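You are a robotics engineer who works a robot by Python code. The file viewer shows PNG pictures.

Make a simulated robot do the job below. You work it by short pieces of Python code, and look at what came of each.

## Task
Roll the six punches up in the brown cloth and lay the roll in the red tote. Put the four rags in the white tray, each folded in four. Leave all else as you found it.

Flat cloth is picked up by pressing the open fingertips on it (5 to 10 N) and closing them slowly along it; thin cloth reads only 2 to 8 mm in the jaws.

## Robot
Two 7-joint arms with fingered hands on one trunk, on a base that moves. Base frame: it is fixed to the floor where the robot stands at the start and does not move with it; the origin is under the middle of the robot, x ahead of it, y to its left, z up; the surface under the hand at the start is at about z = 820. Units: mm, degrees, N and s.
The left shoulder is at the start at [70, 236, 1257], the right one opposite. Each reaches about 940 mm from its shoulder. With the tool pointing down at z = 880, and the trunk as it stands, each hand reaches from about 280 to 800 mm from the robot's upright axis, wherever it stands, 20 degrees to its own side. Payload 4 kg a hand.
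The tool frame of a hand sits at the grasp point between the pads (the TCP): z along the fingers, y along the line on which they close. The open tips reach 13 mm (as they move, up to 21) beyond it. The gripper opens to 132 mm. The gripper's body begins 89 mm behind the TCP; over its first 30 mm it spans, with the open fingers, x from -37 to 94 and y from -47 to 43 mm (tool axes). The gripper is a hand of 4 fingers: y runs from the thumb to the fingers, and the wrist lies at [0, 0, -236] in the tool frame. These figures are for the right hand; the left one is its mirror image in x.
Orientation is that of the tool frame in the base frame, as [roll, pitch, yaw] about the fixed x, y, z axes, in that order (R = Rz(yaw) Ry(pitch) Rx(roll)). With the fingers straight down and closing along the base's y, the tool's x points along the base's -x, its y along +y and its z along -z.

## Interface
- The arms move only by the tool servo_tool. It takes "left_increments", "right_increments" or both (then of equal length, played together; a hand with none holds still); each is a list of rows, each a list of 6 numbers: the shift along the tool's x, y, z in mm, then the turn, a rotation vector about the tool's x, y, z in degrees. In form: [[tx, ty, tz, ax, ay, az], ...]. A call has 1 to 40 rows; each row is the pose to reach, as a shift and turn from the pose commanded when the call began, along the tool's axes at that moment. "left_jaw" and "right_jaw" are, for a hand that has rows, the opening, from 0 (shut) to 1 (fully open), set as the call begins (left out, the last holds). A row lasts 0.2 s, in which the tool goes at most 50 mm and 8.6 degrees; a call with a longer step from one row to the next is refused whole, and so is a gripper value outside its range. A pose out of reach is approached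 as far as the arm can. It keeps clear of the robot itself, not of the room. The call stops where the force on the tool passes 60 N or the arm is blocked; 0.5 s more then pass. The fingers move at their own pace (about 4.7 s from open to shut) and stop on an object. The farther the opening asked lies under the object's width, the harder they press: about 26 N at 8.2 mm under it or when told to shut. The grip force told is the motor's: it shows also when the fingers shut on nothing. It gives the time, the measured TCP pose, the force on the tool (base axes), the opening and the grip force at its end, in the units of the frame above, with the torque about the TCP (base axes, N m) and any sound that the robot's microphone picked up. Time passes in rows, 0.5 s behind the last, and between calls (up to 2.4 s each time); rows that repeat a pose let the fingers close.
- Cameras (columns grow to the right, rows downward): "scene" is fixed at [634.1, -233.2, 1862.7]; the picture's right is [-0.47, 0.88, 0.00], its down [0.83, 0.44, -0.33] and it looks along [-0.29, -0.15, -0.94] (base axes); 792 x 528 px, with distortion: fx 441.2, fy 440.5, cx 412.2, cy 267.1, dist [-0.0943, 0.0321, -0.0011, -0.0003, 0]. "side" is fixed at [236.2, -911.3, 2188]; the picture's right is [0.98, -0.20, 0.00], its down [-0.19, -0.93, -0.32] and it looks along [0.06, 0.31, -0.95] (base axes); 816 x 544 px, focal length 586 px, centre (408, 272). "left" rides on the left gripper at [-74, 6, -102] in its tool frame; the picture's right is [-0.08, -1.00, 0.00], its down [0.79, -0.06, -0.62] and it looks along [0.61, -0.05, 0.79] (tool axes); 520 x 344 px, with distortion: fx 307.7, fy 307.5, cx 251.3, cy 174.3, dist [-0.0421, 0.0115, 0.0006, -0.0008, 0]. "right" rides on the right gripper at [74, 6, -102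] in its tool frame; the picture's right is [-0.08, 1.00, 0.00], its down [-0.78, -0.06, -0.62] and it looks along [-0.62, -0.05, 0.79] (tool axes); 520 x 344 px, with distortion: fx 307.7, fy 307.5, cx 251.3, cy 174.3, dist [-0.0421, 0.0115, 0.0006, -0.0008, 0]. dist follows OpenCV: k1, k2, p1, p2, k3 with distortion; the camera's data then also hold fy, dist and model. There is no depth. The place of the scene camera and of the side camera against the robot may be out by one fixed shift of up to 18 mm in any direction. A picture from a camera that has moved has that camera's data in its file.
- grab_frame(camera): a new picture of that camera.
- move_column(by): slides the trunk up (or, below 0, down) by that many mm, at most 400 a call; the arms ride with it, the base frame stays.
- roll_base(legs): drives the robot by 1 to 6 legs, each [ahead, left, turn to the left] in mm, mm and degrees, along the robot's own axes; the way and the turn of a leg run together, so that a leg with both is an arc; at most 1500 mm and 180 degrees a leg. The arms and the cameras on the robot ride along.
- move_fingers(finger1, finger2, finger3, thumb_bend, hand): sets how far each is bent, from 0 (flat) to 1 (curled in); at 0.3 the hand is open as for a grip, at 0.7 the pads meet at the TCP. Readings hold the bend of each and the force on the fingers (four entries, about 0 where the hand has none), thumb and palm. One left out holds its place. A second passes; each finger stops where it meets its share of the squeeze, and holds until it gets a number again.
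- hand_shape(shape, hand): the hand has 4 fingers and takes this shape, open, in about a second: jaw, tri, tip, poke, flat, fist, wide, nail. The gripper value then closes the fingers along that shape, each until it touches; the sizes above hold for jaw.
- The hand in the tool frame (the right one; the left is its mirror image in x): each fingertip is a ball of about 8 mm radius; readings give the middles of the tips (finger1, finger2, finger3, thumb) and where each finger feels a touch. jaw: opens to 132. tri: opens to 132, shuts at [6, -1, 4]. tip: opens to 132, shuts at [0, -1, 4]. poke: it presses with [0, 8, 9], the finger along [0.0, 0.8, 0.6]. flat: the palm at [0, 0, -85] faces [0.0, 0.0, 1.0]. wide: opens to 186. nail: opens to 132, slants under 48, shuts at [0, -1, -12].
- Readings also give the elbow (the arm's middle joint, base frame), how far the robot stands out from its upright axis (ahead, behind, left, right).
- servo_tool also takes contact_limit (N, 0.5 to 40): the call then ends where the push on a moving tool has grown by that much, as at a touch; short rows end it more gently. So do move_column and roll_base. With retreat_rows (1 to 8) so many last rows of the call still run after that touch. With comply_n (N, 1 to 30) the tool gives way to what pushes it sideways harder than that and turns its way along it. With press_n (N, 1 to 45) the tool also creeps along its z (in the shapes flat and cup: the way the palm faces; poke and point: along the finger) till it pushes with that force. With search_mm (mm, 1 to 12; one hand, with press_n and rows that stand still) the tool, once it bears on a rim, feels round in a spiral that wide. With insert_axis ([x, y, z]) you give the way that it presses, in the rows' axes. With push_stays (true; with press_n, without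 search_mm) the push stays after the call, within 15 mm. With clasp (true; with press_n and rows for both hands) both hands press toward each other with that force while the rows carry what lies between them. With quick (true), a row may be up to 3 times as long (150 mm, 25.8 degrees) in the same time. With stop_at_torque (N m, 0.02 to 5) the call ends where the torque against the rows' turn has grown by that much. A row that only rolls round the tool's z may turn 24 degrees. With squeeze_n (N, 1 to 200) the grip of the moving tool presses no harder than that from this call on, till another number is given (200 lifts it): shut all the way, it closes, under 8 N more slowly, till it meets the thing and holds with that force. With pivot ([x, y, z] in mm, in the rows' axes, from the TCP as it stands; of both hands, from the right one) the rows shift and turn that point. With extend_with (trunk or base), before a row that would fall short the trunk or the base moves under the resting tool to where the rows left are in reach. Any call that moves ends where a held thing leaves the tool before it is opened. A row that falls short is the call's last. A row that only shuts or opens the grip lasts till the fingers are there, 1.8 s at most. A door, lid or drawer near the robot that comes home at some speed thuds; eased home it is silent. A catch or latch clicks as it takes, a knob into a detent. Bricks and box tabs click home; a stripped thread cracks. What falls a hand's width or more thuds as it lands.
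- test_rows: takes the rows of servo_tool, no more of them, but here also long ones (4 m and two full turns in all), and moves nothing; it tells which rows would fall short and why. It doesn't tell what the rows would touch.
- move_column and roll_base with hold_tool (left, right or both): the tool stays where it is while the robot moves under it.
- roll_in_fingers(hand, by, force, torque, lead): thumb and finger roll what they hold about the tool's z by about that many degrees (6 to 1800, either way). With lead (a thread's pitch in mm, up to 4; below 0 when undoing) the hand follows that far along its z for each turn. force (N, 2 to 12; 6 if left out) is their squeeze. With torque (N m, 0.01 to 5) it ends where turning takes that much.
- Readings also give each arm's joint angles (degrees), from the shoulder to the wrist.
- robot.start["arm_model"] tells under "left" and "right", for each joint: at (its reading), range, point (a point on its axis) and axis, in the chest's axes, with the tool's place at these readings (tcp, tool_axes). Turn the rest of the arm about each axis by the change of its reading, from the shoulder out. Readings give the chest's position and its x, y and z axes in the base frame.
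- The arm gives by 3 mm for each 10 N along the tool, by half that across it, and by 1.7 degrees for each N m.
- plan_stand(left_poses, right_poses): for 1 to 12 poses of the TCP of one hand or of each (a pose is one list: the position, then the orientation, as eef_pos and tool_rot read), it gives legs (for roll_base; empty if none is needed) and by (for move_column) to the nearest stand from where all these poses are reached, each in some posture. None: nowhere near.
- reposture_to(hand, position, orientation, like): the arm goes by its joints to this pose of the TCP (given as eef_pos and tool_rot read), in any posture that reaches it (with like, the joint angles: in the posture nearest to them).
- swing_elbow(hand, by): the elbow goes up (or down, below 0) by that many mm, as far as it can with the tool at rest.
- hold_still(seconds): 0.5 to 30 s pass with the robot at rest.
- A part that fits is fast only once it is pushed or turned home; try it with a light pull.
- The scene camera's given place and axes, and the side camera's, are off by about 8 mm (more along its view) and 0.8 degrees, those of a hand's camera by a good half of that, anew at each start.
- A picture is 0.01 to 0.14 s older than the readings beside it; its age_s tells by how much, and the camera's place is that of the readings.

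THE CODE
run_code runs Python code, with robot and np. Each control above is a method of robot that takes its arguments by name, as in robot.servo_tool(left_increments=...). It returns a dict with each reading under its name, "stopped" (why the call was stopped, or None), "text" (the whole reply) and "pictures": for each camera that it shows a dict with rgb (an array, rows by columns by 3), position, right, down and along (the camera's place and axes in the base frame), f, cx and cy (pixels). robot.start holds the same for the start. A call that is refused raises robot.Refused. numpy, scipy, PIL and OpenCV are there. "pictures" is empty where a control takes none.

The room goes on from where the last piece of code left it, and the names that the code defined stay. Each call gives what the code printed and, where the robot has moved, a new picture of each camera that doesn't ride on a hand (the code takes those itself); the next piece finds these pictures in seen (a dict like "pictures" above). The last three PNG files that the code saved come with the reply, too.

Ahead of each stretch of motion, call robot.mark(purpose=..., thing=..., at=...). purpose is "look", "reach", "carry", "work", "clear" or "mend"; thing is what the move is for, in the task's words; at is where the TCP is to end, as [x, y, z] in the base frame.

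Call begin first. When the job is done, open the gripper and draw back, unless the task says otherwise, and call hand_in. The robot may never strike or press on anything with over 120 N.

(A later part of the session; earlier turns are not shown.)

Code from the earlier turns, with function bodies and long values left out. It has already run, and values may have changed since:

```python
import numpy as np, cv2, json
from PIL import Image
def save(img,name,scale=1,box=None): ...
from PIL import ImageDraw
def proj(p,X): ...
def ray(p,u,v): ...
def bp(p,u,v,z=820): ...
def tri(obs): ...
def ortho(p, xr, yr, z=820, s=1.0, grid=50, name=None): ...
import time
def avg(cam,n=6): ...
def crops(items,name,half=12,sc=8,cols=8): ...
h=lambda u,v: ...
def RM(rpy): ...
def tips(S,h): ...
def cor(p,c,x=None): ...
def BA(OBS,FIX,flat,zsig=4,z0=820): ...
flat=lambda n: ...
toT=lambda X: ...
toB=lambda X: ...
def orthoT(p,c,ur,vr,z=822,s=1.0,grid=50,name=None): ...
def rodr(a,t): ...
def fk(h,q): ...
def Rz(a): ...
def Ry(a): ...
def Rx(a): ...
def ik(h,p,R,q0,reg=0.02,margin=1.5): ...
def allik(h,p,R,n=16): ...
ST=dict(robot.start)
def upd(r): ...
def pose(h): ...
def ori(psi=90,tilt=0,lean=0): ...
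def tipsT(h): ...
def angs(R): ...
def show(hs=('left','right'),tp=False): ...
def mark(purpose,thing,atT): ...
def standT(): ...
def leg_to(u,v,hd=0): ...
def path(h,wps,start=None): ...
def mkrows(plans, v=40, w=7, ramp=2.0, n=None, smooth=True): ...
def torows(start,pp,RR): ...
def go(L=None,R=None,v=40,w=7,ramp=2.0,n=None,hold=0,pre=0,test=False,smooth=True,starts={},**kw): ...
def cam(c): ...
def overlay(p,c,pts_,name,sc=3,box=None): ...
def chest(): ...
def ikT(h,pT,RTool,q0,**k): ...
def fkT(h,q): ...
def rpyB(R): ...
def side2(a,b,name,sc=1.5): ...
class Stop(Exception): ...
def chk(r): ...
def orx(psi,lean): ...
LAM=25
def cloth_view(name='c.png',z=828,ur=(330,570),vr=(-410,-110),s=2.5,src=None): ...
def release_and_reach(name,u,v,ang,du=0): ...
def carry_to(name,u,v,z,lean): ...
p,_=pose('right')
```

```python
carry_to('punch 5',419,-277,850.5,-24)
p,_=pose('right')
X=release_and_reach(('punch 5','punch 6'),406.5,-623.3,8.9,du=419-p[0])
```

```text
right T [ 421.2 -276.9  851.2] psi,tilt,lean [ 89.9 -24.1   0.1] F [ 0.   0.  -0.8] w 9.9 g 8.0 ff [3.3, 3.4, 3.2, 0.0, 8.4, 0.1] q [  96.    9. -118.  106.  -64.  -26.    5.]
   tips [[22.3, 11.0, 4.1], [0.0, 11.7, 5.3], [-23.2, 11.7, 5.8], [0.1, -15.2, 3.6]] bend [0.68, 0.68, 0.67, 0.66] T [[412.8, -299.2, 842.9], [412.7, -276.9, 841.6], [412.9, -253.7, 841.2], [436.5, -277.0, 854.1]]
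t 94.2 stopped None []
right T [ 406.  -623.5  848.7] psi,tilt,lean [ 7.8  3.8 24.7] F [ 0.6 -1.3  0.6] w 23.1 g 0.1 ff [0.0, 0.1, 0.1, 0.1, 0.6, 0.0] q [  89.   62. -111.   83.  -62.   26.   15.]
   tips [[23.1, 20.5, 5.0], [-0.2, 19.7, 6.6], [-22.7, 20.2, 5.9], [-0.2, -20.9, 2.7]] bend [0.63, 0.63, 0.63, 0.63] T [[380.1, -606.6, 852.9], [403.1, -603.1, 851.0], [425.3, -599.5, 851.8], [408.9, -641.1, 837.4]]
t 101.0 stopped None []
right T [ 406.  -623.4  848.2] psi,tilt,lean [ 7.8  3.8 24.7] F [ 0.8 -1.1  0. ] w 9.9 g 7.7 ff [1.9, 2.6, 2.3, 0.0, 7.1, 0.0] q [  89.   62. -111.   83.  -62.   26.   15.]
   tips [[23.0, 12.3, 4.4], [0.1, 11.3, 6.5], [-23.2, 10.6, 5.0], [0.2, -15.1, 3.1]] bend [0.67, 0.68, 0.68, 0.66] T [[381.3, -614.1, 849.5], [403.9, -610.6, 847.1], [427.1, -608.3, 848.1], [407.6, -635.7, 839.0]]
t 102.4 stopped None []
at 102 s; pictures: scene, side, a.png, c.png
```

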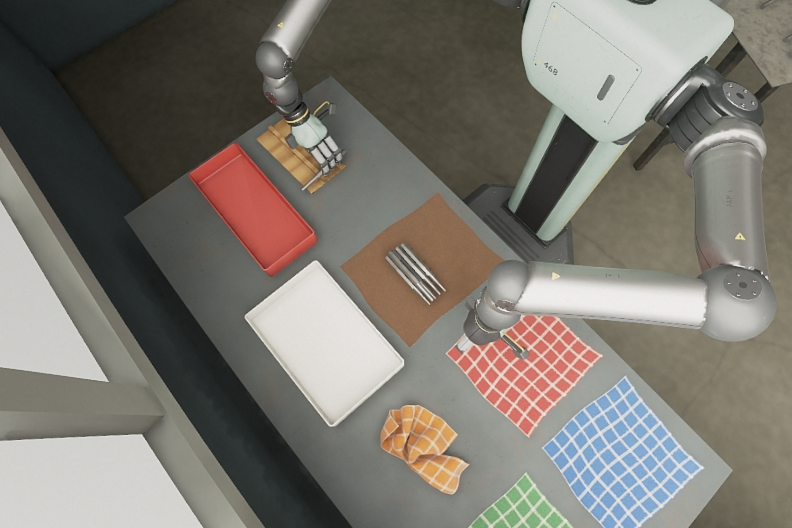

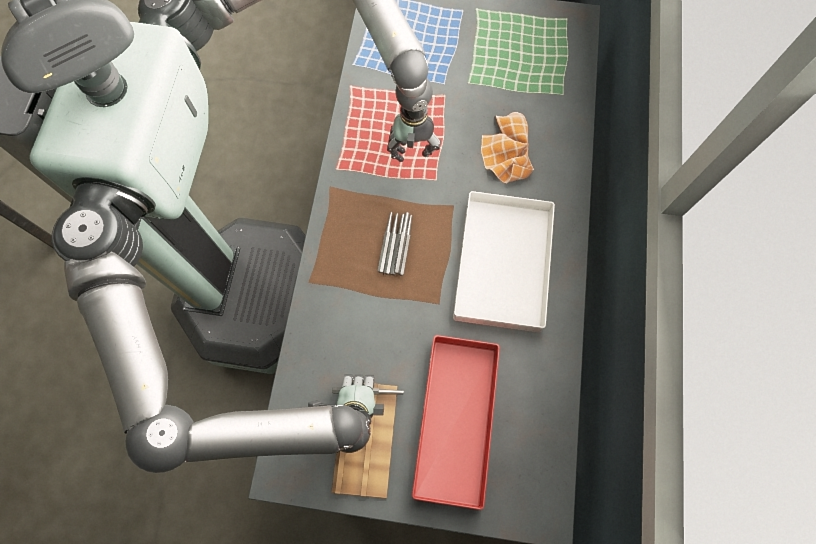

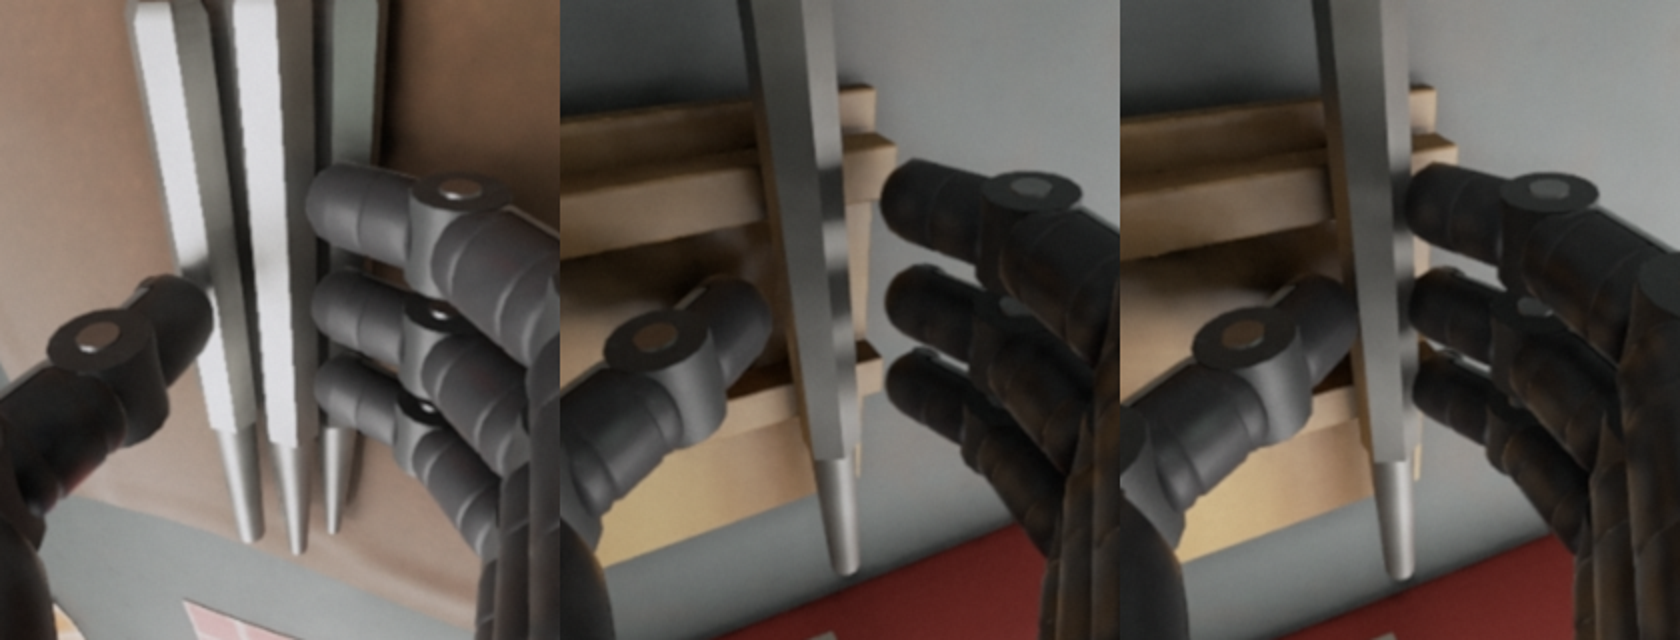

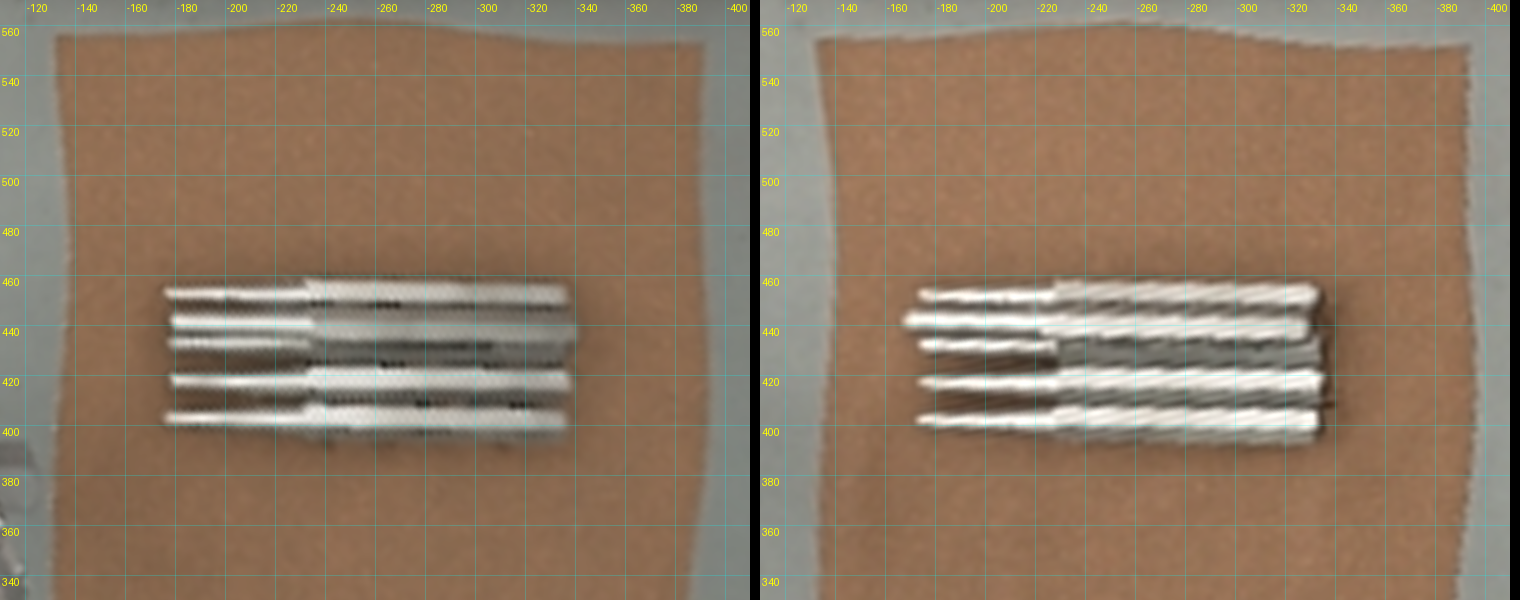

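```python
carry_to('punch 6',421,-272.5,850,-24)
p,Rn=pose('right')
mark('clear','punch 6',[480,-315,880])
chk(go(R=[([421,p[1],850],Rn)],n=1,hold=2,right_jaw=0.15))
pa=cam('right'); pl=cam('left'); side2(pa['rgb'],pl['rgb'],'a.png')
cloth_view()
```

```text
right T [ 419.1 -272.2  851.5] psi,tilt,lean [ 90.2 -24.3   0.3] F [ 0.3 -0.2 -1.8] w 9.5 g 7.9 ff [2.4, 2.6, 2.7, 0.0, 7.2, 0.1] q [  96.    8. -120.  106.  -63.  -26.    6.]
   tips [[23.0, 12.3, 4.4], [0.1, 11.3, 6.5], [-23.2, 10.6, 5.0], [0.2, -15.1, 3.1]] bend [0.68, 0.68, 0.68, 0.66] T [[409.8, -295.2, 842.3], [411.5, -272.3, 840.9], [411.4, -249.0, 842.7], [434.1, -272.4, 854.9]]
t 107.5 stopped None []
at 109 s; pictures: scene, side, a.png, c.png
```

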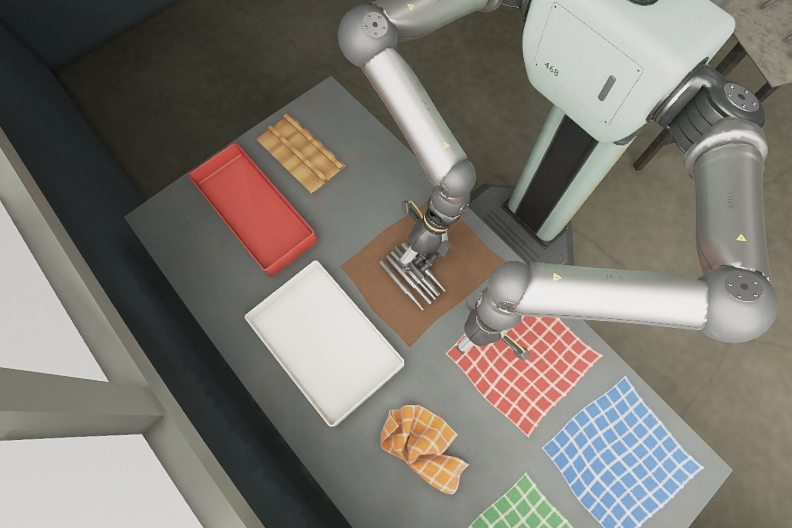

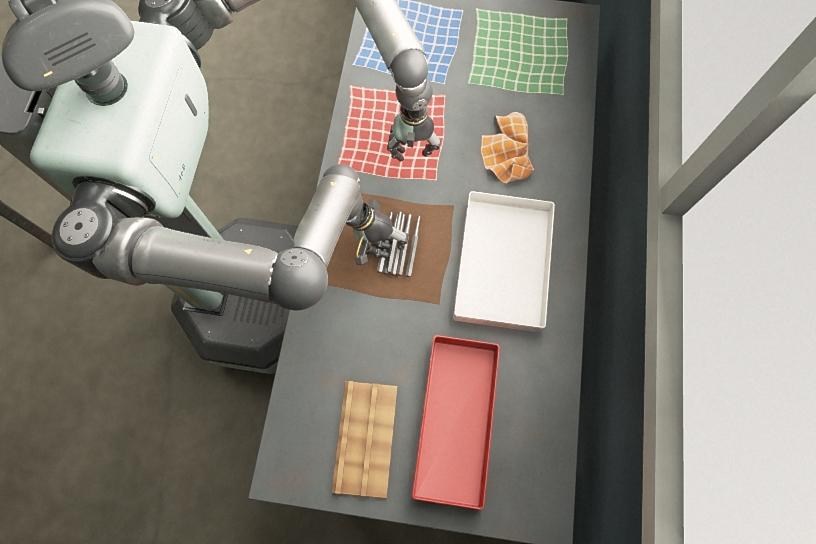

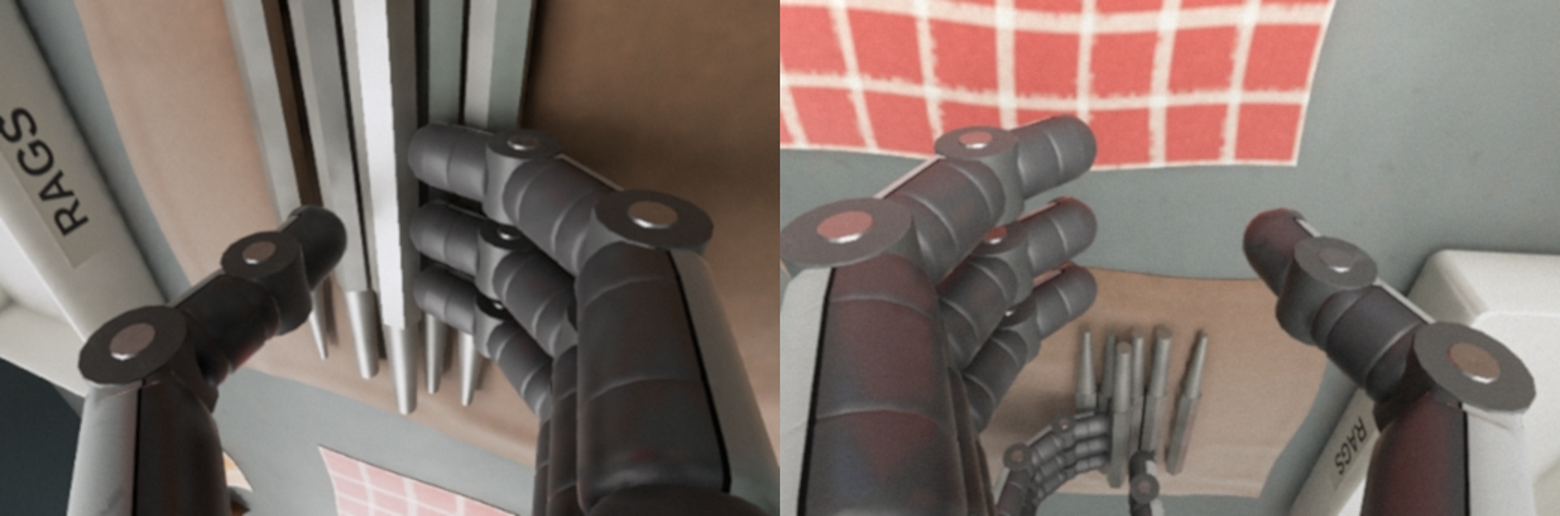

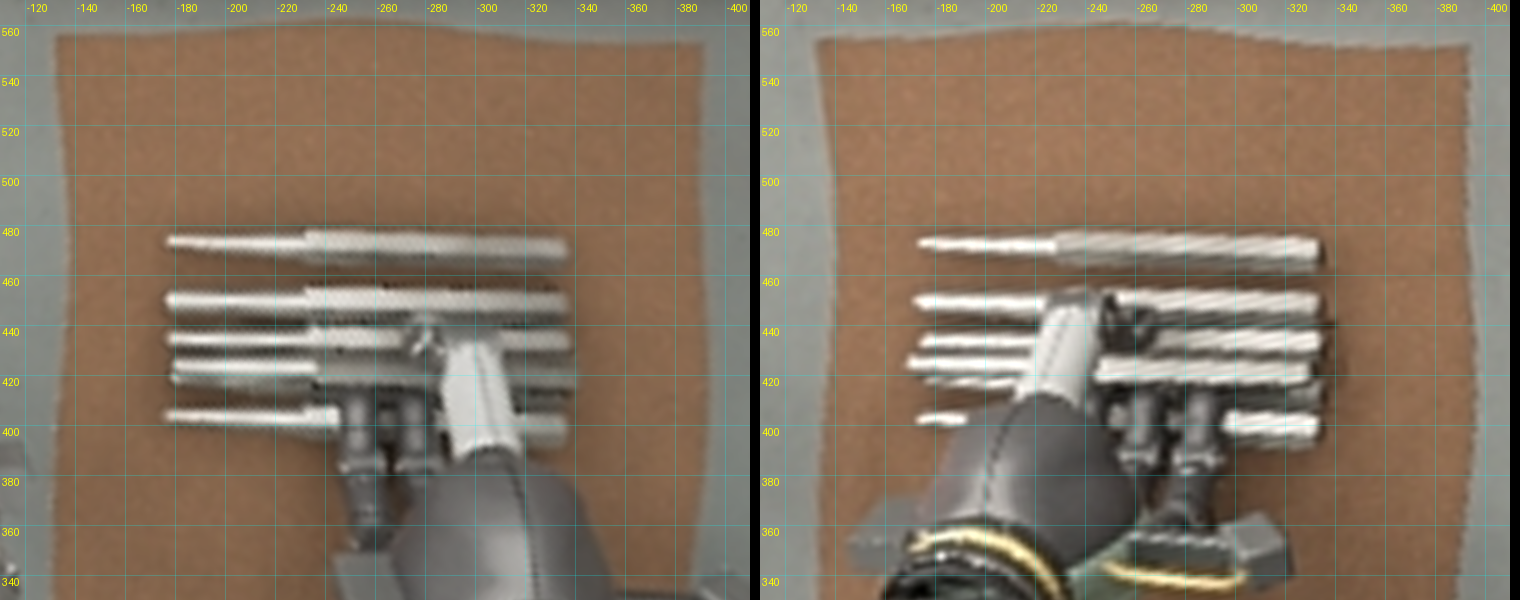

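```python
import shutil, importlib, os
print([ (n,shutil.which(n)) for n in ['gcc','cc','g++','clang']], importlib.util.find_spec('numba'), importlib.util.find_spec('matplotlib'), os.cpu_count())
# side view of the fingers in the tool's y-z plane
def toolview(p,h,x,name,pos=None,R=None,s=6):
    q=cor(p,h); pos=np.array(ST[h+'_eef_pos']) if pos is None else pos; R=RM(ST[h+'_tool_rot']) if R is None else R
    ys=np.arange(-90,90,1/s); zs=np.arange(-90,25,1/s); Y,Z=np.meshgrid(ys,zs)
    X=pos+np.stack([np.full_like(Y,x),Y,Z],-1)@R.T
    uv=np.nan_to_num(proj(q,X),nan=-100).astype(np.float32)
    im=Image.fromarray(cv2.remap(p['rgb'],uv[...,0],uv[...,1],cv2.INTER_CUBIC)); d=ImageDraw.Draw(im,'RGBA')
    for y in range(-90,90,10): d.line([((y+90)*s,0),((y+90)*s,im.height)],fill=(0,255,255,70)); d.text(((y+90)*s+2,2),str(y),fill=(255,255,0,255))
    for z in range(-90,25,10): d.line([(0,(z+90)*s),(im.width,(z+90)*s)],fill=(0,255,255,70)); d.text((2,(z+90)*s+1),str(z),fill=(255,255,0,255))
    im.save(name)
pr=cam('right'); toolview(pr,'right',10,'a.png'); toolview(pr,'right',32,'b.png'); show(tp=True)
```

```text
[('gcc', None), ('cc', None), ('g++', None), ('clang', None)] None None 2
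left T [439.5 -48.4 915.8] psi,tilt,lean [89.7  0.1  0.2] F [ 0.2 -0.   0.1] w 39.1 g 0.0 ff [0.0, 0.0, 0.1, 0.1, 0.0, 0.0] q [ 103.   36. -115.   99.  -72.    8.  -28.]
   tips [[-22.8, 27.7, 5.2], [0.1, 28.6, 4.7], [23.0, 27.8, 5.0], [-0.1, -29.1, 3.8]] bend [0.58, 0.58, 0.58, 0.58] T [[411.9, -25.4, 910.7], [410.9, -48.3, 911.1], [411.5, -71.2, 910.8], [468.6, -48.4, 911.9]]
right T [ 422.  -272.   851.5] psi,tilt,lean [ 90.2 -24.4   0.3] F [ 0.7 -0.3  3.3] w 18.0 g 0.1 ff [1.5, 1.4, 1.1, 0.1, 0.0, 0.0] q [  96.    8. -120.  105.  -63.  -26.    5.]
   tips [[22.9, 14.9, 3.9], [-0.7, 15.5, 5.0], [-23.4, 15.6, 4.4], [-0.3, -18.8, 3.2]] bend [0.66, 0.66, 0.66, 0.64] T [[410.1, -294.9, 841.7], [409.9, -271.3, 840.5], [409.5, -248.6, 841.1], [440.4, -271.7, 856.4]]
t 108.6 stopped None []
at 109 s; pictures: a.png, b.png
```

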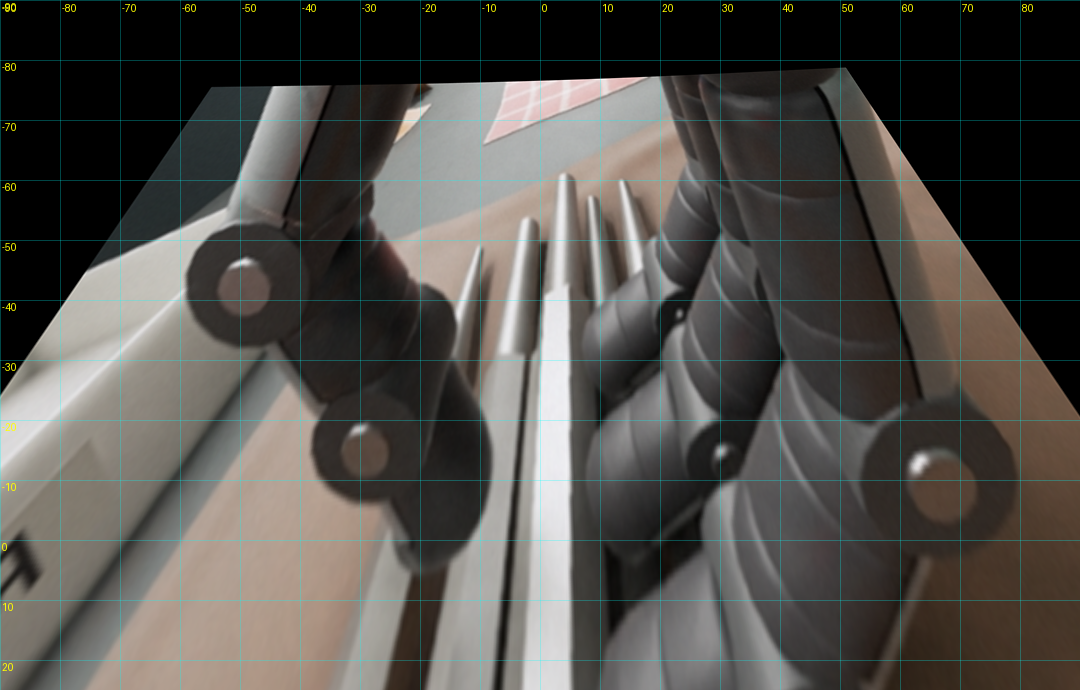

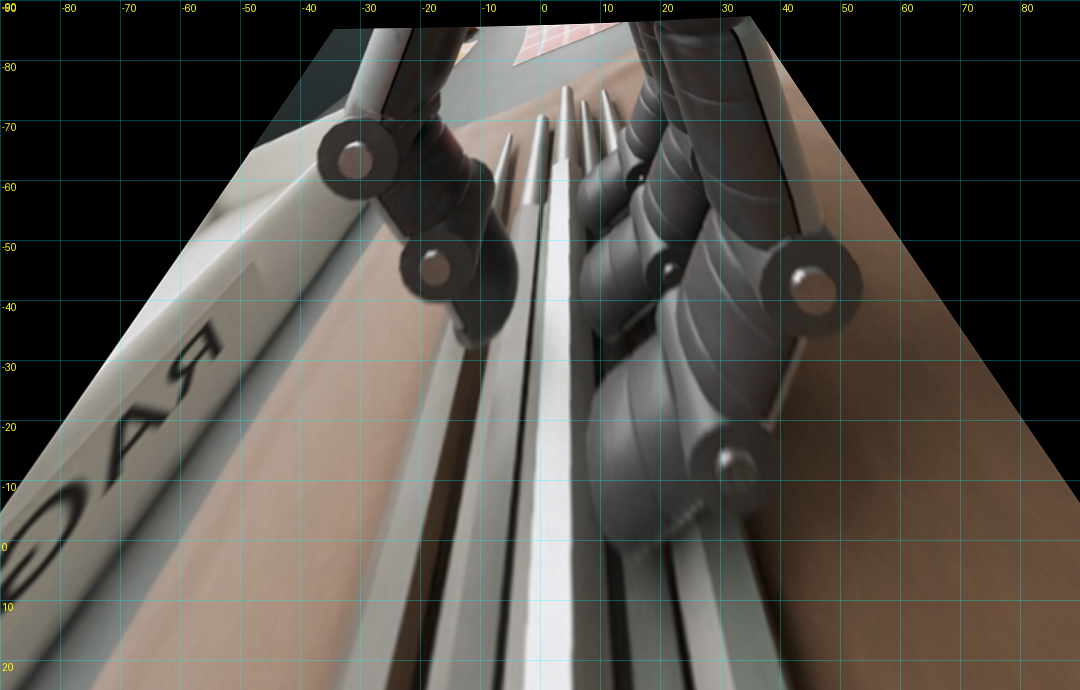

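```python
src=r'''
import numpy as np, copy
from scipy.linalg import cho_factor, cho_solve
from PIL import Image, ImageDraw
G=9810.
def handpts(w):
    a=(w-18)/114.
    F=(1-a)*np.array([[16.5,5],[33,-12],[46,-42],[30,-92]])+a*np.array([[74,5],[78,-18],[70,-50],[30,-92]])
    T=(1-a)*np.array([[-18.5,3.3],[-29.5,-15],[-49.5,-42],[-34,-88]])+a*np.array([[-76,4],[-77,-17],[-72,-50],[-34,-88]])
    return F,T
def handworld(u,z,tilt,w,flip=1):
    t=np.radians(tilt); ez=np.array([-np.sin(t),-np.cos(t)]); ey=flip*np.array([-np.cos(t),np.sin(t)])
    return [np.array([u,z])+X[:,:1]*ey+X[:,1:]*ez for X in handpts(w)]
class Sim:
    def __init__(s,rods,u0=236,L=320,N=33,c=18,mu=dict(),h=0.9,kf=3.0):
        s.N=N; s.l=L/(N-1); s.h=h; s.kf=kf
        s.mu=dict(ct=.5,cc=.6,cr=.6,rr=.35,fc=1.1,rt=.4,ft=.8,fr=.8); s.mu.update(mu)
        wc=0.2; s.B=wc/L*c**3
        s.nq=2*N+18+4
        q=np.zeros(s.nq); q[0:2*N:2]=u0+s.l*np.arange(N); q[1:2*N:2]=h
        for i,r in enumerate(rods): q[2*N+3*i:2*N+3*i+3]=r
        s.q=q; s.v=np.zeros(s.nq)
        s.m=np.concatenate([np.full(2*N,wc/N/G),np.tile([1.2/G,1.2/G,1.2/G*20],6),np.full(4,0.2/G)])
        s.fg=np.zeros(s.nq); s.fg[1:2*N:2]=-wc/N; s.fg[2*N+1:2*N+18:3]=-1.2
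        s.np_=N+36+8
        s.rad=np.concatenate([np.full(N,h),np.full(36,1.5),[8,8,9,10,9,9,10,11]])
        s.body=np.concatenate([np.zeros(N,int),np.repeat(np.arange(1,7),6),[7]*4+[8]*4])
        seg=[(i,i+1) for i in range(N-1)]+[(N+6*r+k,N+6*r+(k+1)%6) for r in range(6) for k in range(6)]+[(N+36+k,N+37+k) for k in (0,1,2,4,5,6)]
        s.seg=np.array(seg)
        ty=np.where(s.body==0,0,np.where(s.body<7,1,2)); s.ty=ty
        I,S=np.meshgrid(np.arange(s.np_),np.arange(len(seg)),indexing='ij'); I=I.ravel();S=S.ravel(); A,Bb=s.seg[S].T
        ok=((s.body[I]!=s.body[A])&~((ty[I]==2)&(ty[A]==2)))|((ty[I]==0)&(ty[A]==0)&(I!=A)&(I!=Bb))
        s.I,s.A,s.Bb=I[ok],A[ok],Bb[ok]
        M=s.mu; s.MU=np.array([[M['cc'],M['cr'],M['fc']],[M['cr'],M['rr'],M['fr']],[M['fc'],M['fr'],0]]); s.MT=np.array([M['ct'],M['rt'],M['ft']])
        s.hand=(400,300,0,40); s.flip=1; s.H=np.concatenate(handworld(*s.hand)); s.pin=None; s.t=0; s.frames=[]; s.hexa=np.arange(6)*np.pi/3; s.extra=None
    def pts(s,q,H,jac=False):
        N=s.N; r=q[2*N:2*N+18].reshape(6,3); a=r[:,2:3]+s.hexa; ca=5.2*np.cos(a); sa=5.2*np.sin(a)
        P=np.empty((s.np_,2)); P[:N]=q[:2*N].reshape(N,2); P[N:N+36,0]=(r[:,:1]+ca).ravel(); P[N:N+36,1]=(r[:,1:2]+sa).ravel()
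        P[N+36:N+40]=H[:4]+q[-4:-2]; P[N+40:]=H[4:]+q[-2:]
        return P
    def cjac(s,q,idx,wt,dirs,X):
        # d(dir . material point X of the body owning idx)/dq, weighted
        n=len(idx); J=np.zeros((n,s.nq)); k=np.arange(n); N=s.N; b=s.body[idx]
        col=np.where(b==0,2*idx,np.where(b<7,2*N+3*(b-1),s.nq-4+2*(b-7)))
        J[k,col]=wt*dirs[:,0]; J[k,col+1]=wt*dirs[:,1]
        m=(b>0)&(b<7); cm=col[m]
        J[k[m],cm+2]=wt[m]*((X[m,0]-q[cm])*dirs[m,1]-(X[m,1]-q[cm+1])*dirs[m,0])
        return J
    def dist(s,P,I,A,B):
        e=P[B]-P[A]; d=P[I]-P[A]; t=np.clip((d*e).sum(1)/(e*e).sum(1),0,1); v=d-t[:,None]*e; D=np.sqrt((v*v).sum(1))+1e-12
        return D-s.rad[I]-s.rad[A]*(1-t)-s.rad[B]*t,v/D[:,None],t
    def step(s,hand,dt=0.02,pin=None):
        N=s.N; K=25.; ks=100.; q0=s.q; H0=s.H; H=np.concatenate(handworld(*hand,s.flip))
        P0=s.pts(q0,H0); g,n,t=s.dist(P0,s.I,s.A,s.Bb)
        c=g<6; I,A,B=s.I[c],s.A[c],s.Bb[c]; g,n,t=g[c],n[c],t[c]
        a=g<0; lam=-K*g[a]; na=n[a]; ta=np.stack([-na[:,1],na[:,0]],1); Ia,Aa,Ba,tt=I[a],A[a],B[a],t[a]; X=P0[Ia]-na*s.rad[Ia][:,None]
        Jf=s.cjac(q0,Ia,np.ones(len(Ia)),ta,X)-s.cjac(q0,Aa,1-tt,ta,X)-s.cjac(q0,Ba,tt,ta,X)
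        dH=np.zeros_like(P0); dH[N+36:]=H-H0
        of=((dH[Ia]-(1-tt)[:,None]*dH[Aa]-tt[:,None]*dH[Ba])*ta).sum(1); mf=lam*s.MU[s.ty[Ia],s.ty[Aa]]
        gi=np.where(P0[:,1]<s.rad)[0]; ex=np.tile([1.,0],(len(gi),1)); Xg=P0[gi].copy(); Xg[:,1]=0
        Jf=np.vstack([Jf,s.cjac(q0,gi,np.ones(len(gi)),ex,Xg)]); of=np.concatenate([of,dH[gi,0]]); mf=np.concatenate([mf,K*(s.rad[gi]-P0[gi,1])*s.MT[s.ty[gi]]])
        qt=q0+0.9*dt*s.v; Mq=s.m/dt**2; eps=0.01; kb=s.B/s.l
        kd=np.zeros(s.nq); kd[-4:]=s.kf; tg=np.zeros(s.nq)
        if pin is not None: kd[2*pin[0]:2*pin[0]+2]=4.; tg[2*pin[0]:2*pin[0]+2]=pin[1]
        if s.extra is not None: kd[2*s.extra[0]:2*s.extra[0]+2]=2.; tg[2*s.extra[0]:2*s.extra[0]+2]=s.extra[1]
        def E(q,full=False):
            P=s.pts(q,H); g,n,t=s.dist(P,I,A,B); a=g<0; gt=P[:,1]-s.rad; gi=np.where(gt<0)[0]
            e=P[1:N]-P[:N-1]; le=np.sqrt((e*e).sum(1)); an=np.arctan2(e[:-1,0]*e[1:,1]-e[:-1,1]*e[1:,0],(e[:-1]*e[1:]).sum(1))
            u=Jf@(q-q0)+of; su=np.sqrt(u*u+eps*eps)
            en=.5*(Mq*(q-qt)**2).sum()-s.fg@(q-q0)+.5*K*((g[a]**2).sum()+(gt[gi]**2).sum())+.5*ks*((le-s.l)**2).sum()+.5*kb*(an**2).sum()+(mf*su).sum()+.5*(kd*(q-tg)**2).sum()
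            if not full: return en
            Ia,Aa,Ba,tt,na=I[a],A[a],B[a],t[a],n[a]; X=P[Ia]
            Jc=s.cjac(q,Ia,np.ones(len(Ia)),na,X)-s.cjac(q,Aa,1-tt,na,X)-s.cjac(q,Ba,tt,na,X)
            Jg=s.cjac(q,gi,np.ones(len(gi)),np.tile([0,1.],(len(gi),1)),P[gi])
            eu=e/le[:,None]; k=np.arange(N-1); Js=np.zeros((N-1,s.nq)); Jn=np.zeros((N-1,s.nq))
            Js[k,2*k]=-eu[:,0];Js[k,2*k+1]=-eu[:,1];Js[k,2*k+2]=eu[:,0];Js[k,2*k+3]=eu[:,1]
            Jn[k,2*k]=eu[:,1];Jn[k,2*k+1]=-eu[:,0];Jn[k,2*k+2]=-eu[:,1];Jn[k,2*k+3]=eu[:,0]
            Jb=Jn[1:]/le[1:,None]-Jn[:-1]/le[:-1,None]
            J=np.vstack([Jc,Jg,Js,Jb,Jf,Jn])
            r=np.concatenate([K*g[a],K*gt[gi],ks*(le-s.l),kb*an,mf*u/su,np.zeros(N-1)])
            W=np.concatenate([np.full(len(Jc)+len(Jg),K),np.full(N-1,ks),np.full(N-2,kb),mf/su,np.maximum(ks*(le-s.l)/le,0)])
            gr=Mq*(q-qt)-s.fg+J.T@r+kd*(q-tg); Hh=(J.T*W)@J; Hh[np.diag_indices(s.nq)]+=Mq+kd
            return en,gr,Hh
        q=q0.copy(); sc=np.ones(s.nq); sc[2*N+2:2*N+18:3]=7
        d=0.9*dt*s.v; mx=np.abs(d*sc).max()
        if mx>0.7: d*=0.7/mx
        if E(q+d)<E(q): q=q+d
        for it in range(25):
            en,gr,Hh=E(q,True); d=-np.linalg.solve(Hh,gr); mx=np.abs(d*sc).max()
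            if mx<0.004 and it>1: break
            al=min(1,0.6/mx)
            for _ in range(8):
                if E(q+al*d)<en: break
                al*=.4
            q=q+al*d
            if np.abs((q-q0)*sc).max()>3.5: break
        s.v=(q-q0)/dt; s.q=q; s.H=H; s.hand=tuple(hand); s.t+=dt
    def move(s,hand=None,pin=None,ds=0.7,snap=None):
        h0=np.array(s.hand,float); h1=h0 if hand is None else np.array(hand,float)
        dd=np.abs(np.concatenate(handworld(*h1,s.flip))-np.concatenate(handworld(*h0,s.flip)))[[0,1,4,5]].max()
        if pin is not None: p0=s.q[2*pin[0]:2*pin[0]+2].copy(); dd=max(dd,np.abs(np.array(pin[1])-p0).max())
        n=max(3,int(dd/ds))
        for i in range(1,n+1): s.step(h0+(h1-h0)*i/n,pin=None if pin is None else (pin[0],p0+(np.array(pin[1])-p0)*i/n))
        if snap is not None: s.snap(snap)
    def jump(s,hand): s.hand=tuple(hand); s.H=np.concatenate(handworld(*hand,s.flip)); s.q[-4:]=0; s.v[-4:]=0
    def settle(s,n=15,snap=None):
        for i in range(n): s.step(s.hand)
        if snap is not None: s.snap(snap)
    def rods(s): return s.q[2*s.N:2*s.N+18].reshape(6,3)[:,:2]
    def cloth(s): return s.q[:2*s.N].reshape(-1,2)
    def wind(s):
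        c=s.rods().mean(0); d=s.cloth()-c; a=np.unwrap(np.arctan2(d[:,1],d[:,0])); return (a[-1]-a[0])/2/np.pi
    def snap(s,lab=''): s.frames.append((f'{lab} F{np.round(s.q[-4:]*s.kf,1)} w{s.wind():.2f}',s.pts(s.q,s.H).copy()))
def draw(frames,N,name,cols=4,sc=2.0,W=200,Hh=95,rad=None):
    rows=(len(frames)+cols-1)//cols; out=Image.new('RGB',(int(cols*W*sc),int(rows*Hh*sc)),'white')
    for k,(lab,P) in enumerate(frames):
        im=Image.new('RGB',(int(W*sc)-3,int(Hh*sc)-3),(235,235,235)); d=ImageDraw.Draw(im); u0=P[N:N+36,0].mean()-W*.52
        T=lambda p:((p[0]-u0)*sc,(Hh-8-p[1])*sc)
        d.line([T((u0,0)),T((u0+W,0))],fill='black')
        for x in range(int(u0//20)*20,int(u0+W),20): d.text(T((x,-1)),str(x),fill='gray'); d.line([T((x,0)),T((x,-3))],fill='gray')
        for o,r,col in((36,8,(120,150,220)),(40,9,(120,200,150))):
            d.line([T(p) for p in P[N+o:N+o+4]],fill=col,width=int(2*r*sc))
            for p in P[N+o:N+o+4]: x,y=T(p); d.ellipse([x-r*sc,y-r*sc,x+r*sc,y+r*sc],fill=col)
        for r in range(6):
            V=P[N+6*r:N+6*r+6]; c=V.mean(0); d.polygon([T(c+(v-c)*1.3) for v in V],fill=(150,150,150),outline='black')
        d.line([T(p) for p in P[:N]],fill=(160,70,10),width=2); x,y=T(P[N-1]); d.ellipse([x-3,y-3,x+3,y+3],fill='red')
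        d.text((2,2),lab,fill='black'); out.paste(im,(int(k%cols*W*sc),int(k//cols*Hh*sc)))
    out.save(name)
'''
open('xsec.py','w').write(src)
import sys; sys.path.insert(0,'.')
import xsec, copy; importlib.reload(xsec)
RODS=[(401.5,7.8,0),(416.5,7.8,0),(433,7.8,0),(449,7.8,0),(471,7.8,0),(424.7,18.5,0)]
t=time.time()
s=xsec.Sim(RODS,L=300,N=31); s.settle(10,'start')
k=s.N-1
for p in [(528,25),(505,55),(470,62),(430,52),(400,35),(380,18),(372,8)]: s.move(pin=(k,p),ds=1.0,snap=str(p))
xsec.draw(s.frames,s.N,'a.png'); print(time.time()-t)
```

```text
0.8240711688995361
at 109 s; pictures: a.png
```

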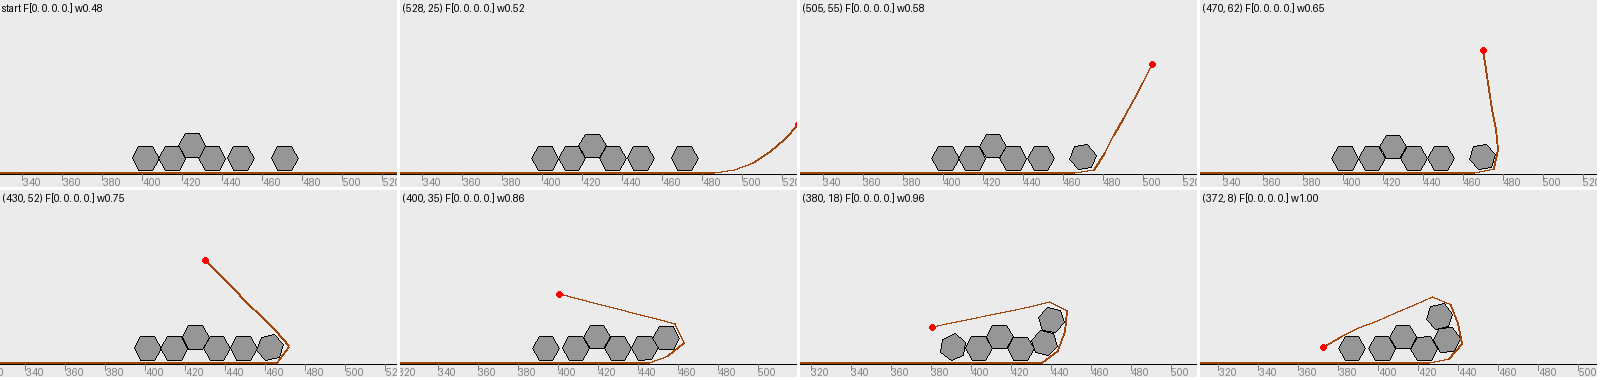

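```python
def hand_from(f,t):
    f=np.array(f,float);t=np.array(t,float); D=np.linalg.norm(t-f)
    w=np.clip(18+(D-35.04)*114/114.96,0,132); F,T=xsec.handpts(w); d=T[0]-F[0]
    # angle of finger->thumb line in world for tilt 0: (-dy, -dz)
    a0=np.arctan2(-d[1],-d[0]); a=np.arctan2((t-f)[1],(t-f)[0]); tilt=-np.degrees(a-a0)
    Fw,Tw=xsec.handworld(0,0,tilt,w); o=f-Fw[0]
    return (o[0],o[1],tilt,w)
def flapped(L=300,c=18,mu={},end=372,seed=0):
    rg=np.random.default_rng(seed); rods=[(r[0]+rg.normal(0,.3),r[1],0) for r in RODS]
    N=int(L/9)+1
    s=xsec.Sim(rods,L=L,N=N,c=c,mu=mu); s.settle(8); k=N-1; e=236+L
    for p in [(e-8,25),(e-31,e-481),(470,e-474),(430,e-484),(400,35),(end+8,18),(end,8)]: s.move(pin=(k,p),ds=1.0)
    s.settle(15); return s
def ext(s):
    r=s.rods(); return r[:,0].min()-7.5,r[:,0].max()+7.5,r[:,1].max()+7.5
def tuck1(s,snap=True):
    a,b,hh=ext(s); sn=(lambda x:x) if snap else (lambda x:None)
    f=np.array([a-9,11.5]); t=np.array([b+13,12.])
    s.jump(hand_from(f+[0,40],t+[0,40])); s.move(hand_from(f,t),ds=1.5,snap=sn('down'))
    for ff,tt in [((0,0),(b+5-f[0],13)),((0,0),(b-3-f[0],20)),((0,0),(47,32)),((0,0),(36,41)),((-4,0),(26,42)),((-20,0),(10,41)),((-40,2),(-10,40)),((-60,4),(-30,36))]:
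        s.move(hand_from(f+ff,[f[0]+tt[0],tt[1]]),snap=sn(''))
    h=s.hand; s.move((h[0],h[1]+30,h[2],h[3]),ds=1.5); s.settle(10,sn('end'))
fr=[]
for L,end in [(300,372),(320,352)]:
    s=flapped(L=L,end=end); s.snap('flap'); tuck1(s); s.snap(); xsec.draw(s.frames,s.N,f'{"a" if L==300 else "b"}.png')
```

```text
at 109 s; pictures: a.png, b.png
```

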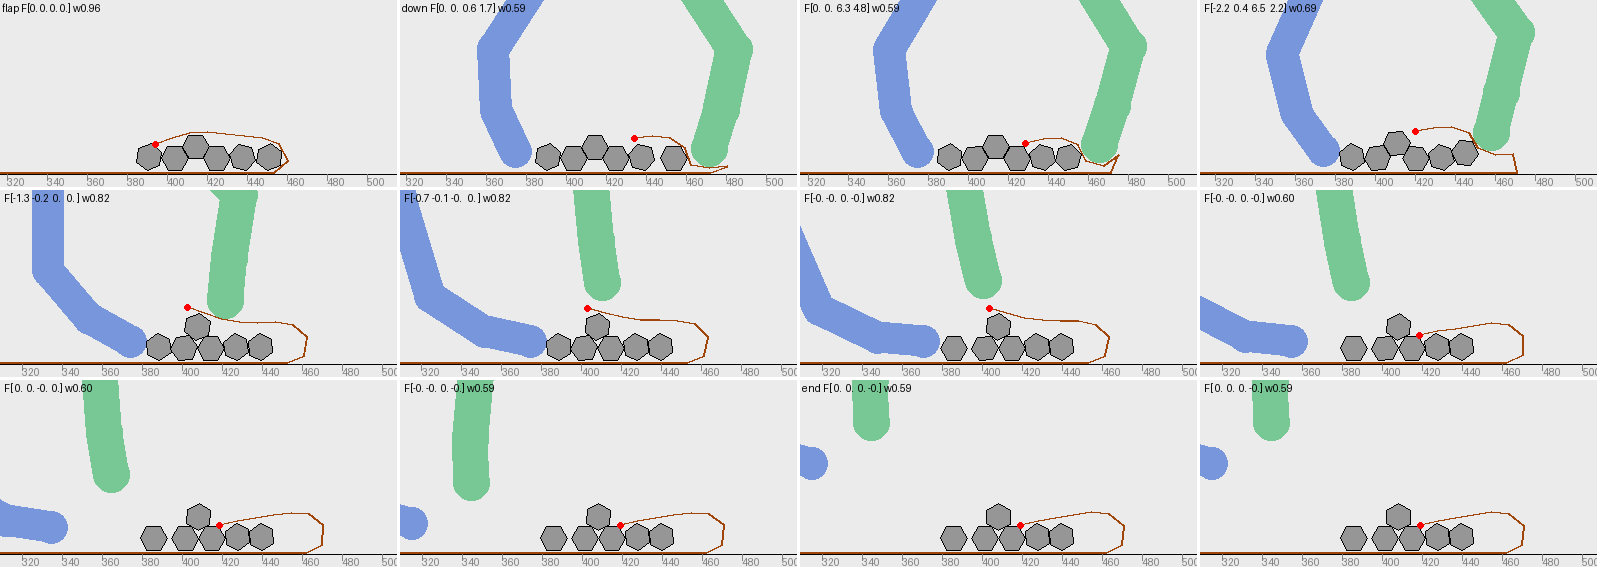

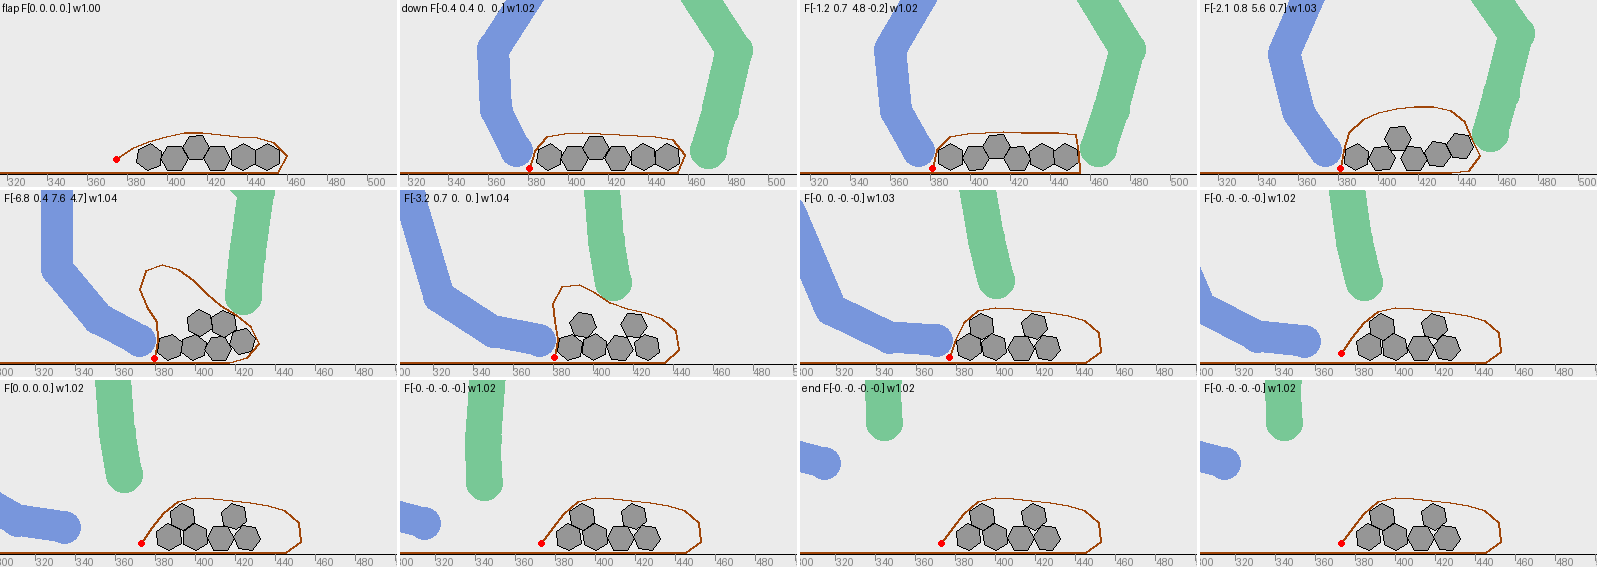

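```python
def pinch_far(s,w=30,ut=549):
    F,T=xsec.handworld(0,0,0,w); u=ut-T[0][0]
    s.jump((u,30,0,w)); s.move((u,13.6,0,w),ds=1); 
    uf=u+F[0][0]; F2,_=xsec.handworld(0,0,0,0); u2=uf-F2[0][0]
    s.move((u2,13.6,0,0),ds=.4); s.move((u2,14.5,0,-2),snap='pinch'); return u2
out=[]
for c in (12,20):
    s=xsec.Sim(RODS,L=320,N=49,c=c); s.settle(5); u=pinch_far(s)
    for h in [(u-8,35,-5,-2),(u-30,55,-15,-2),(450,58,-25,-2),(420,48,-35,-2),(395,36,-42,-2)]: s.move(h,snap='')
    s.move((395,36,-42,25),snap='open'); s.move((370,38,-42,45),snap=''); s.move((340,45,-42,50),snap=''); s.settle(20,'end')
    xsec.draw(s.frames,s.N,'a.png' if c==12 else 'b.png')
```

```text
at 109 s; pictures: a.png, b.png
```

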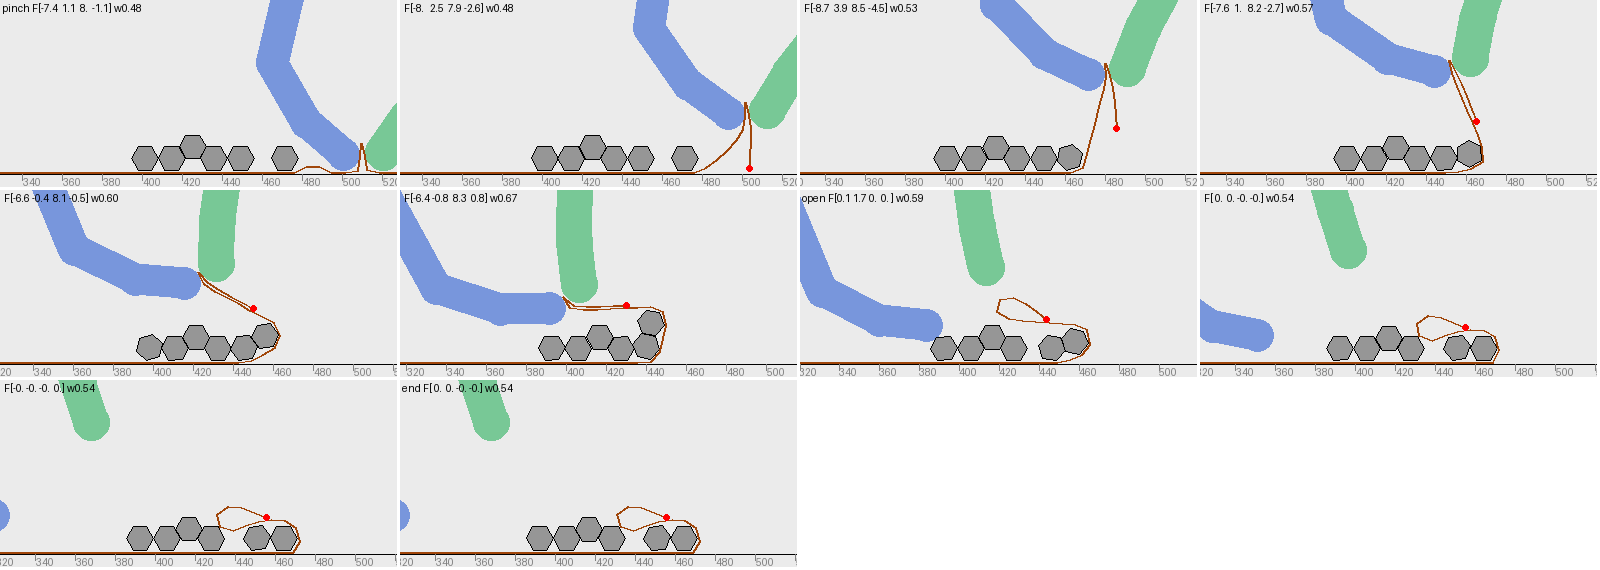

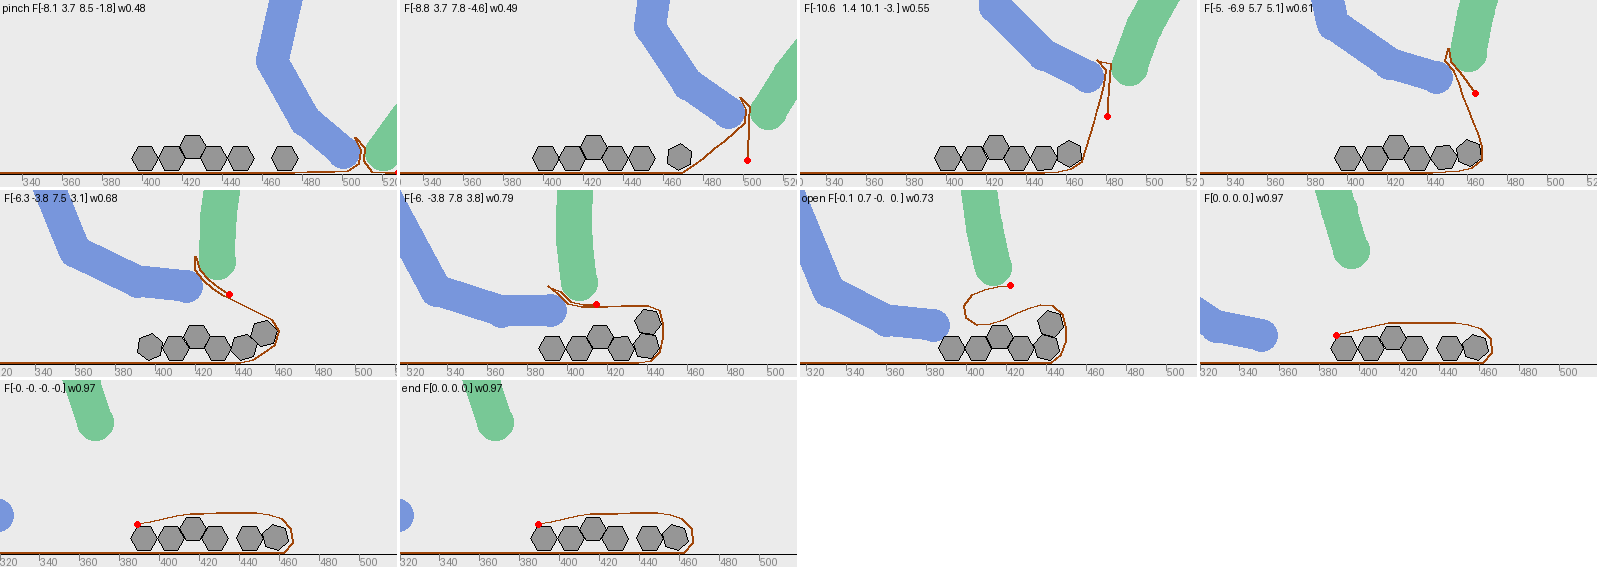

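```python
Lw=[([450,-70,915],ori(90)),([505,-185,880],ori(90)),([524,-200,858],ori(90)),([524,-200,840],ori(90))]
Rw=[([424,-276,878],ori(90,-22)),([495,-310,878],ori(90,-6)),([522,-320,858],ori(90)),([522,-320,840],ori(90))]
r=go(L=Lw,R=Rw,test=True)
if 'short' not in r['text']:
    mark('reach','brown cloth',[523,-260,834])
    chk(go(L=Lw,R=Rw,v=[20,35,22,12],left_jaw=0.24,right_jaw=0.24)); show(tp=True)
    pa=cam('right'); pl=cam('left'); side2(pa['rgb'],pl['rgb'],'a.png')
```

```text
8 rows: every row is in reach
left fingertips at the last pose, as now bent (base frame): [[406.0, -335.0, 835.0], [398.0, -357.0, 835.0], [391.0, -379.0, 835.0], [452.0, -376.0, 836.0]]
right fingertips at the last pose, as now bent (base frame): [[359.0, -494.0, 835.0], [366.0, -472.0, 834.0], [374.0, -451.0, 833.0], [400.0, -484.0, 835.0]]
left T [ 524.8 -200.6  839.9] psi,tilt,lean [90.2  0.1 -0.2] F [0.  0.  0.3] w 31.3 g 0.2 ff [0.0, 0.0, 0.0, 0.1, 0.0, 0.0] q [  90.    5. -114.   59.  -69.   12.  -34.]
   tips [[-23.6, 23.0, 4.7], [0.1, 22.7, 3.9], [23.4, 23.6, 5.2], [0.2, -26.0, 3.5]] bend [0.61, 0.61, 0.61, 0.6] T [[501.7, -177.1, 835.2], [502.1, -200.8, 836.0], [501.2, -224.1, 834.8], [550.8, -200.7, 836.4]]
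right T [ 522.1 -320.3  838.3] psi,tilt,lean [90.1  0.1 -0.1] F [-0.1 -0.1  0.1] w 32.0 g 0.1 ff [0.1, 0.0, 0.0, 0.0, 0.0, 0.1] q [  93.    4. -121.   61.  -64.   16.  -30.]
   tips [[23.7, 23.7, 4.9], [-0.4, 24.2, 5.2], [-23.0, 24.4, 4.7], [0.2, -25.1, 2.6]] bend [0.6, 0.6, 0.6, 0.6] T [[498.4, -344.0, 833.5], [497.8, -319.9, 833.1], [497.6, -297.3, 833.6], [547.2, -320.5, 835.7]]
t 112.0 stopped None []
at 112 s; pictures: scene, side, a.png
```

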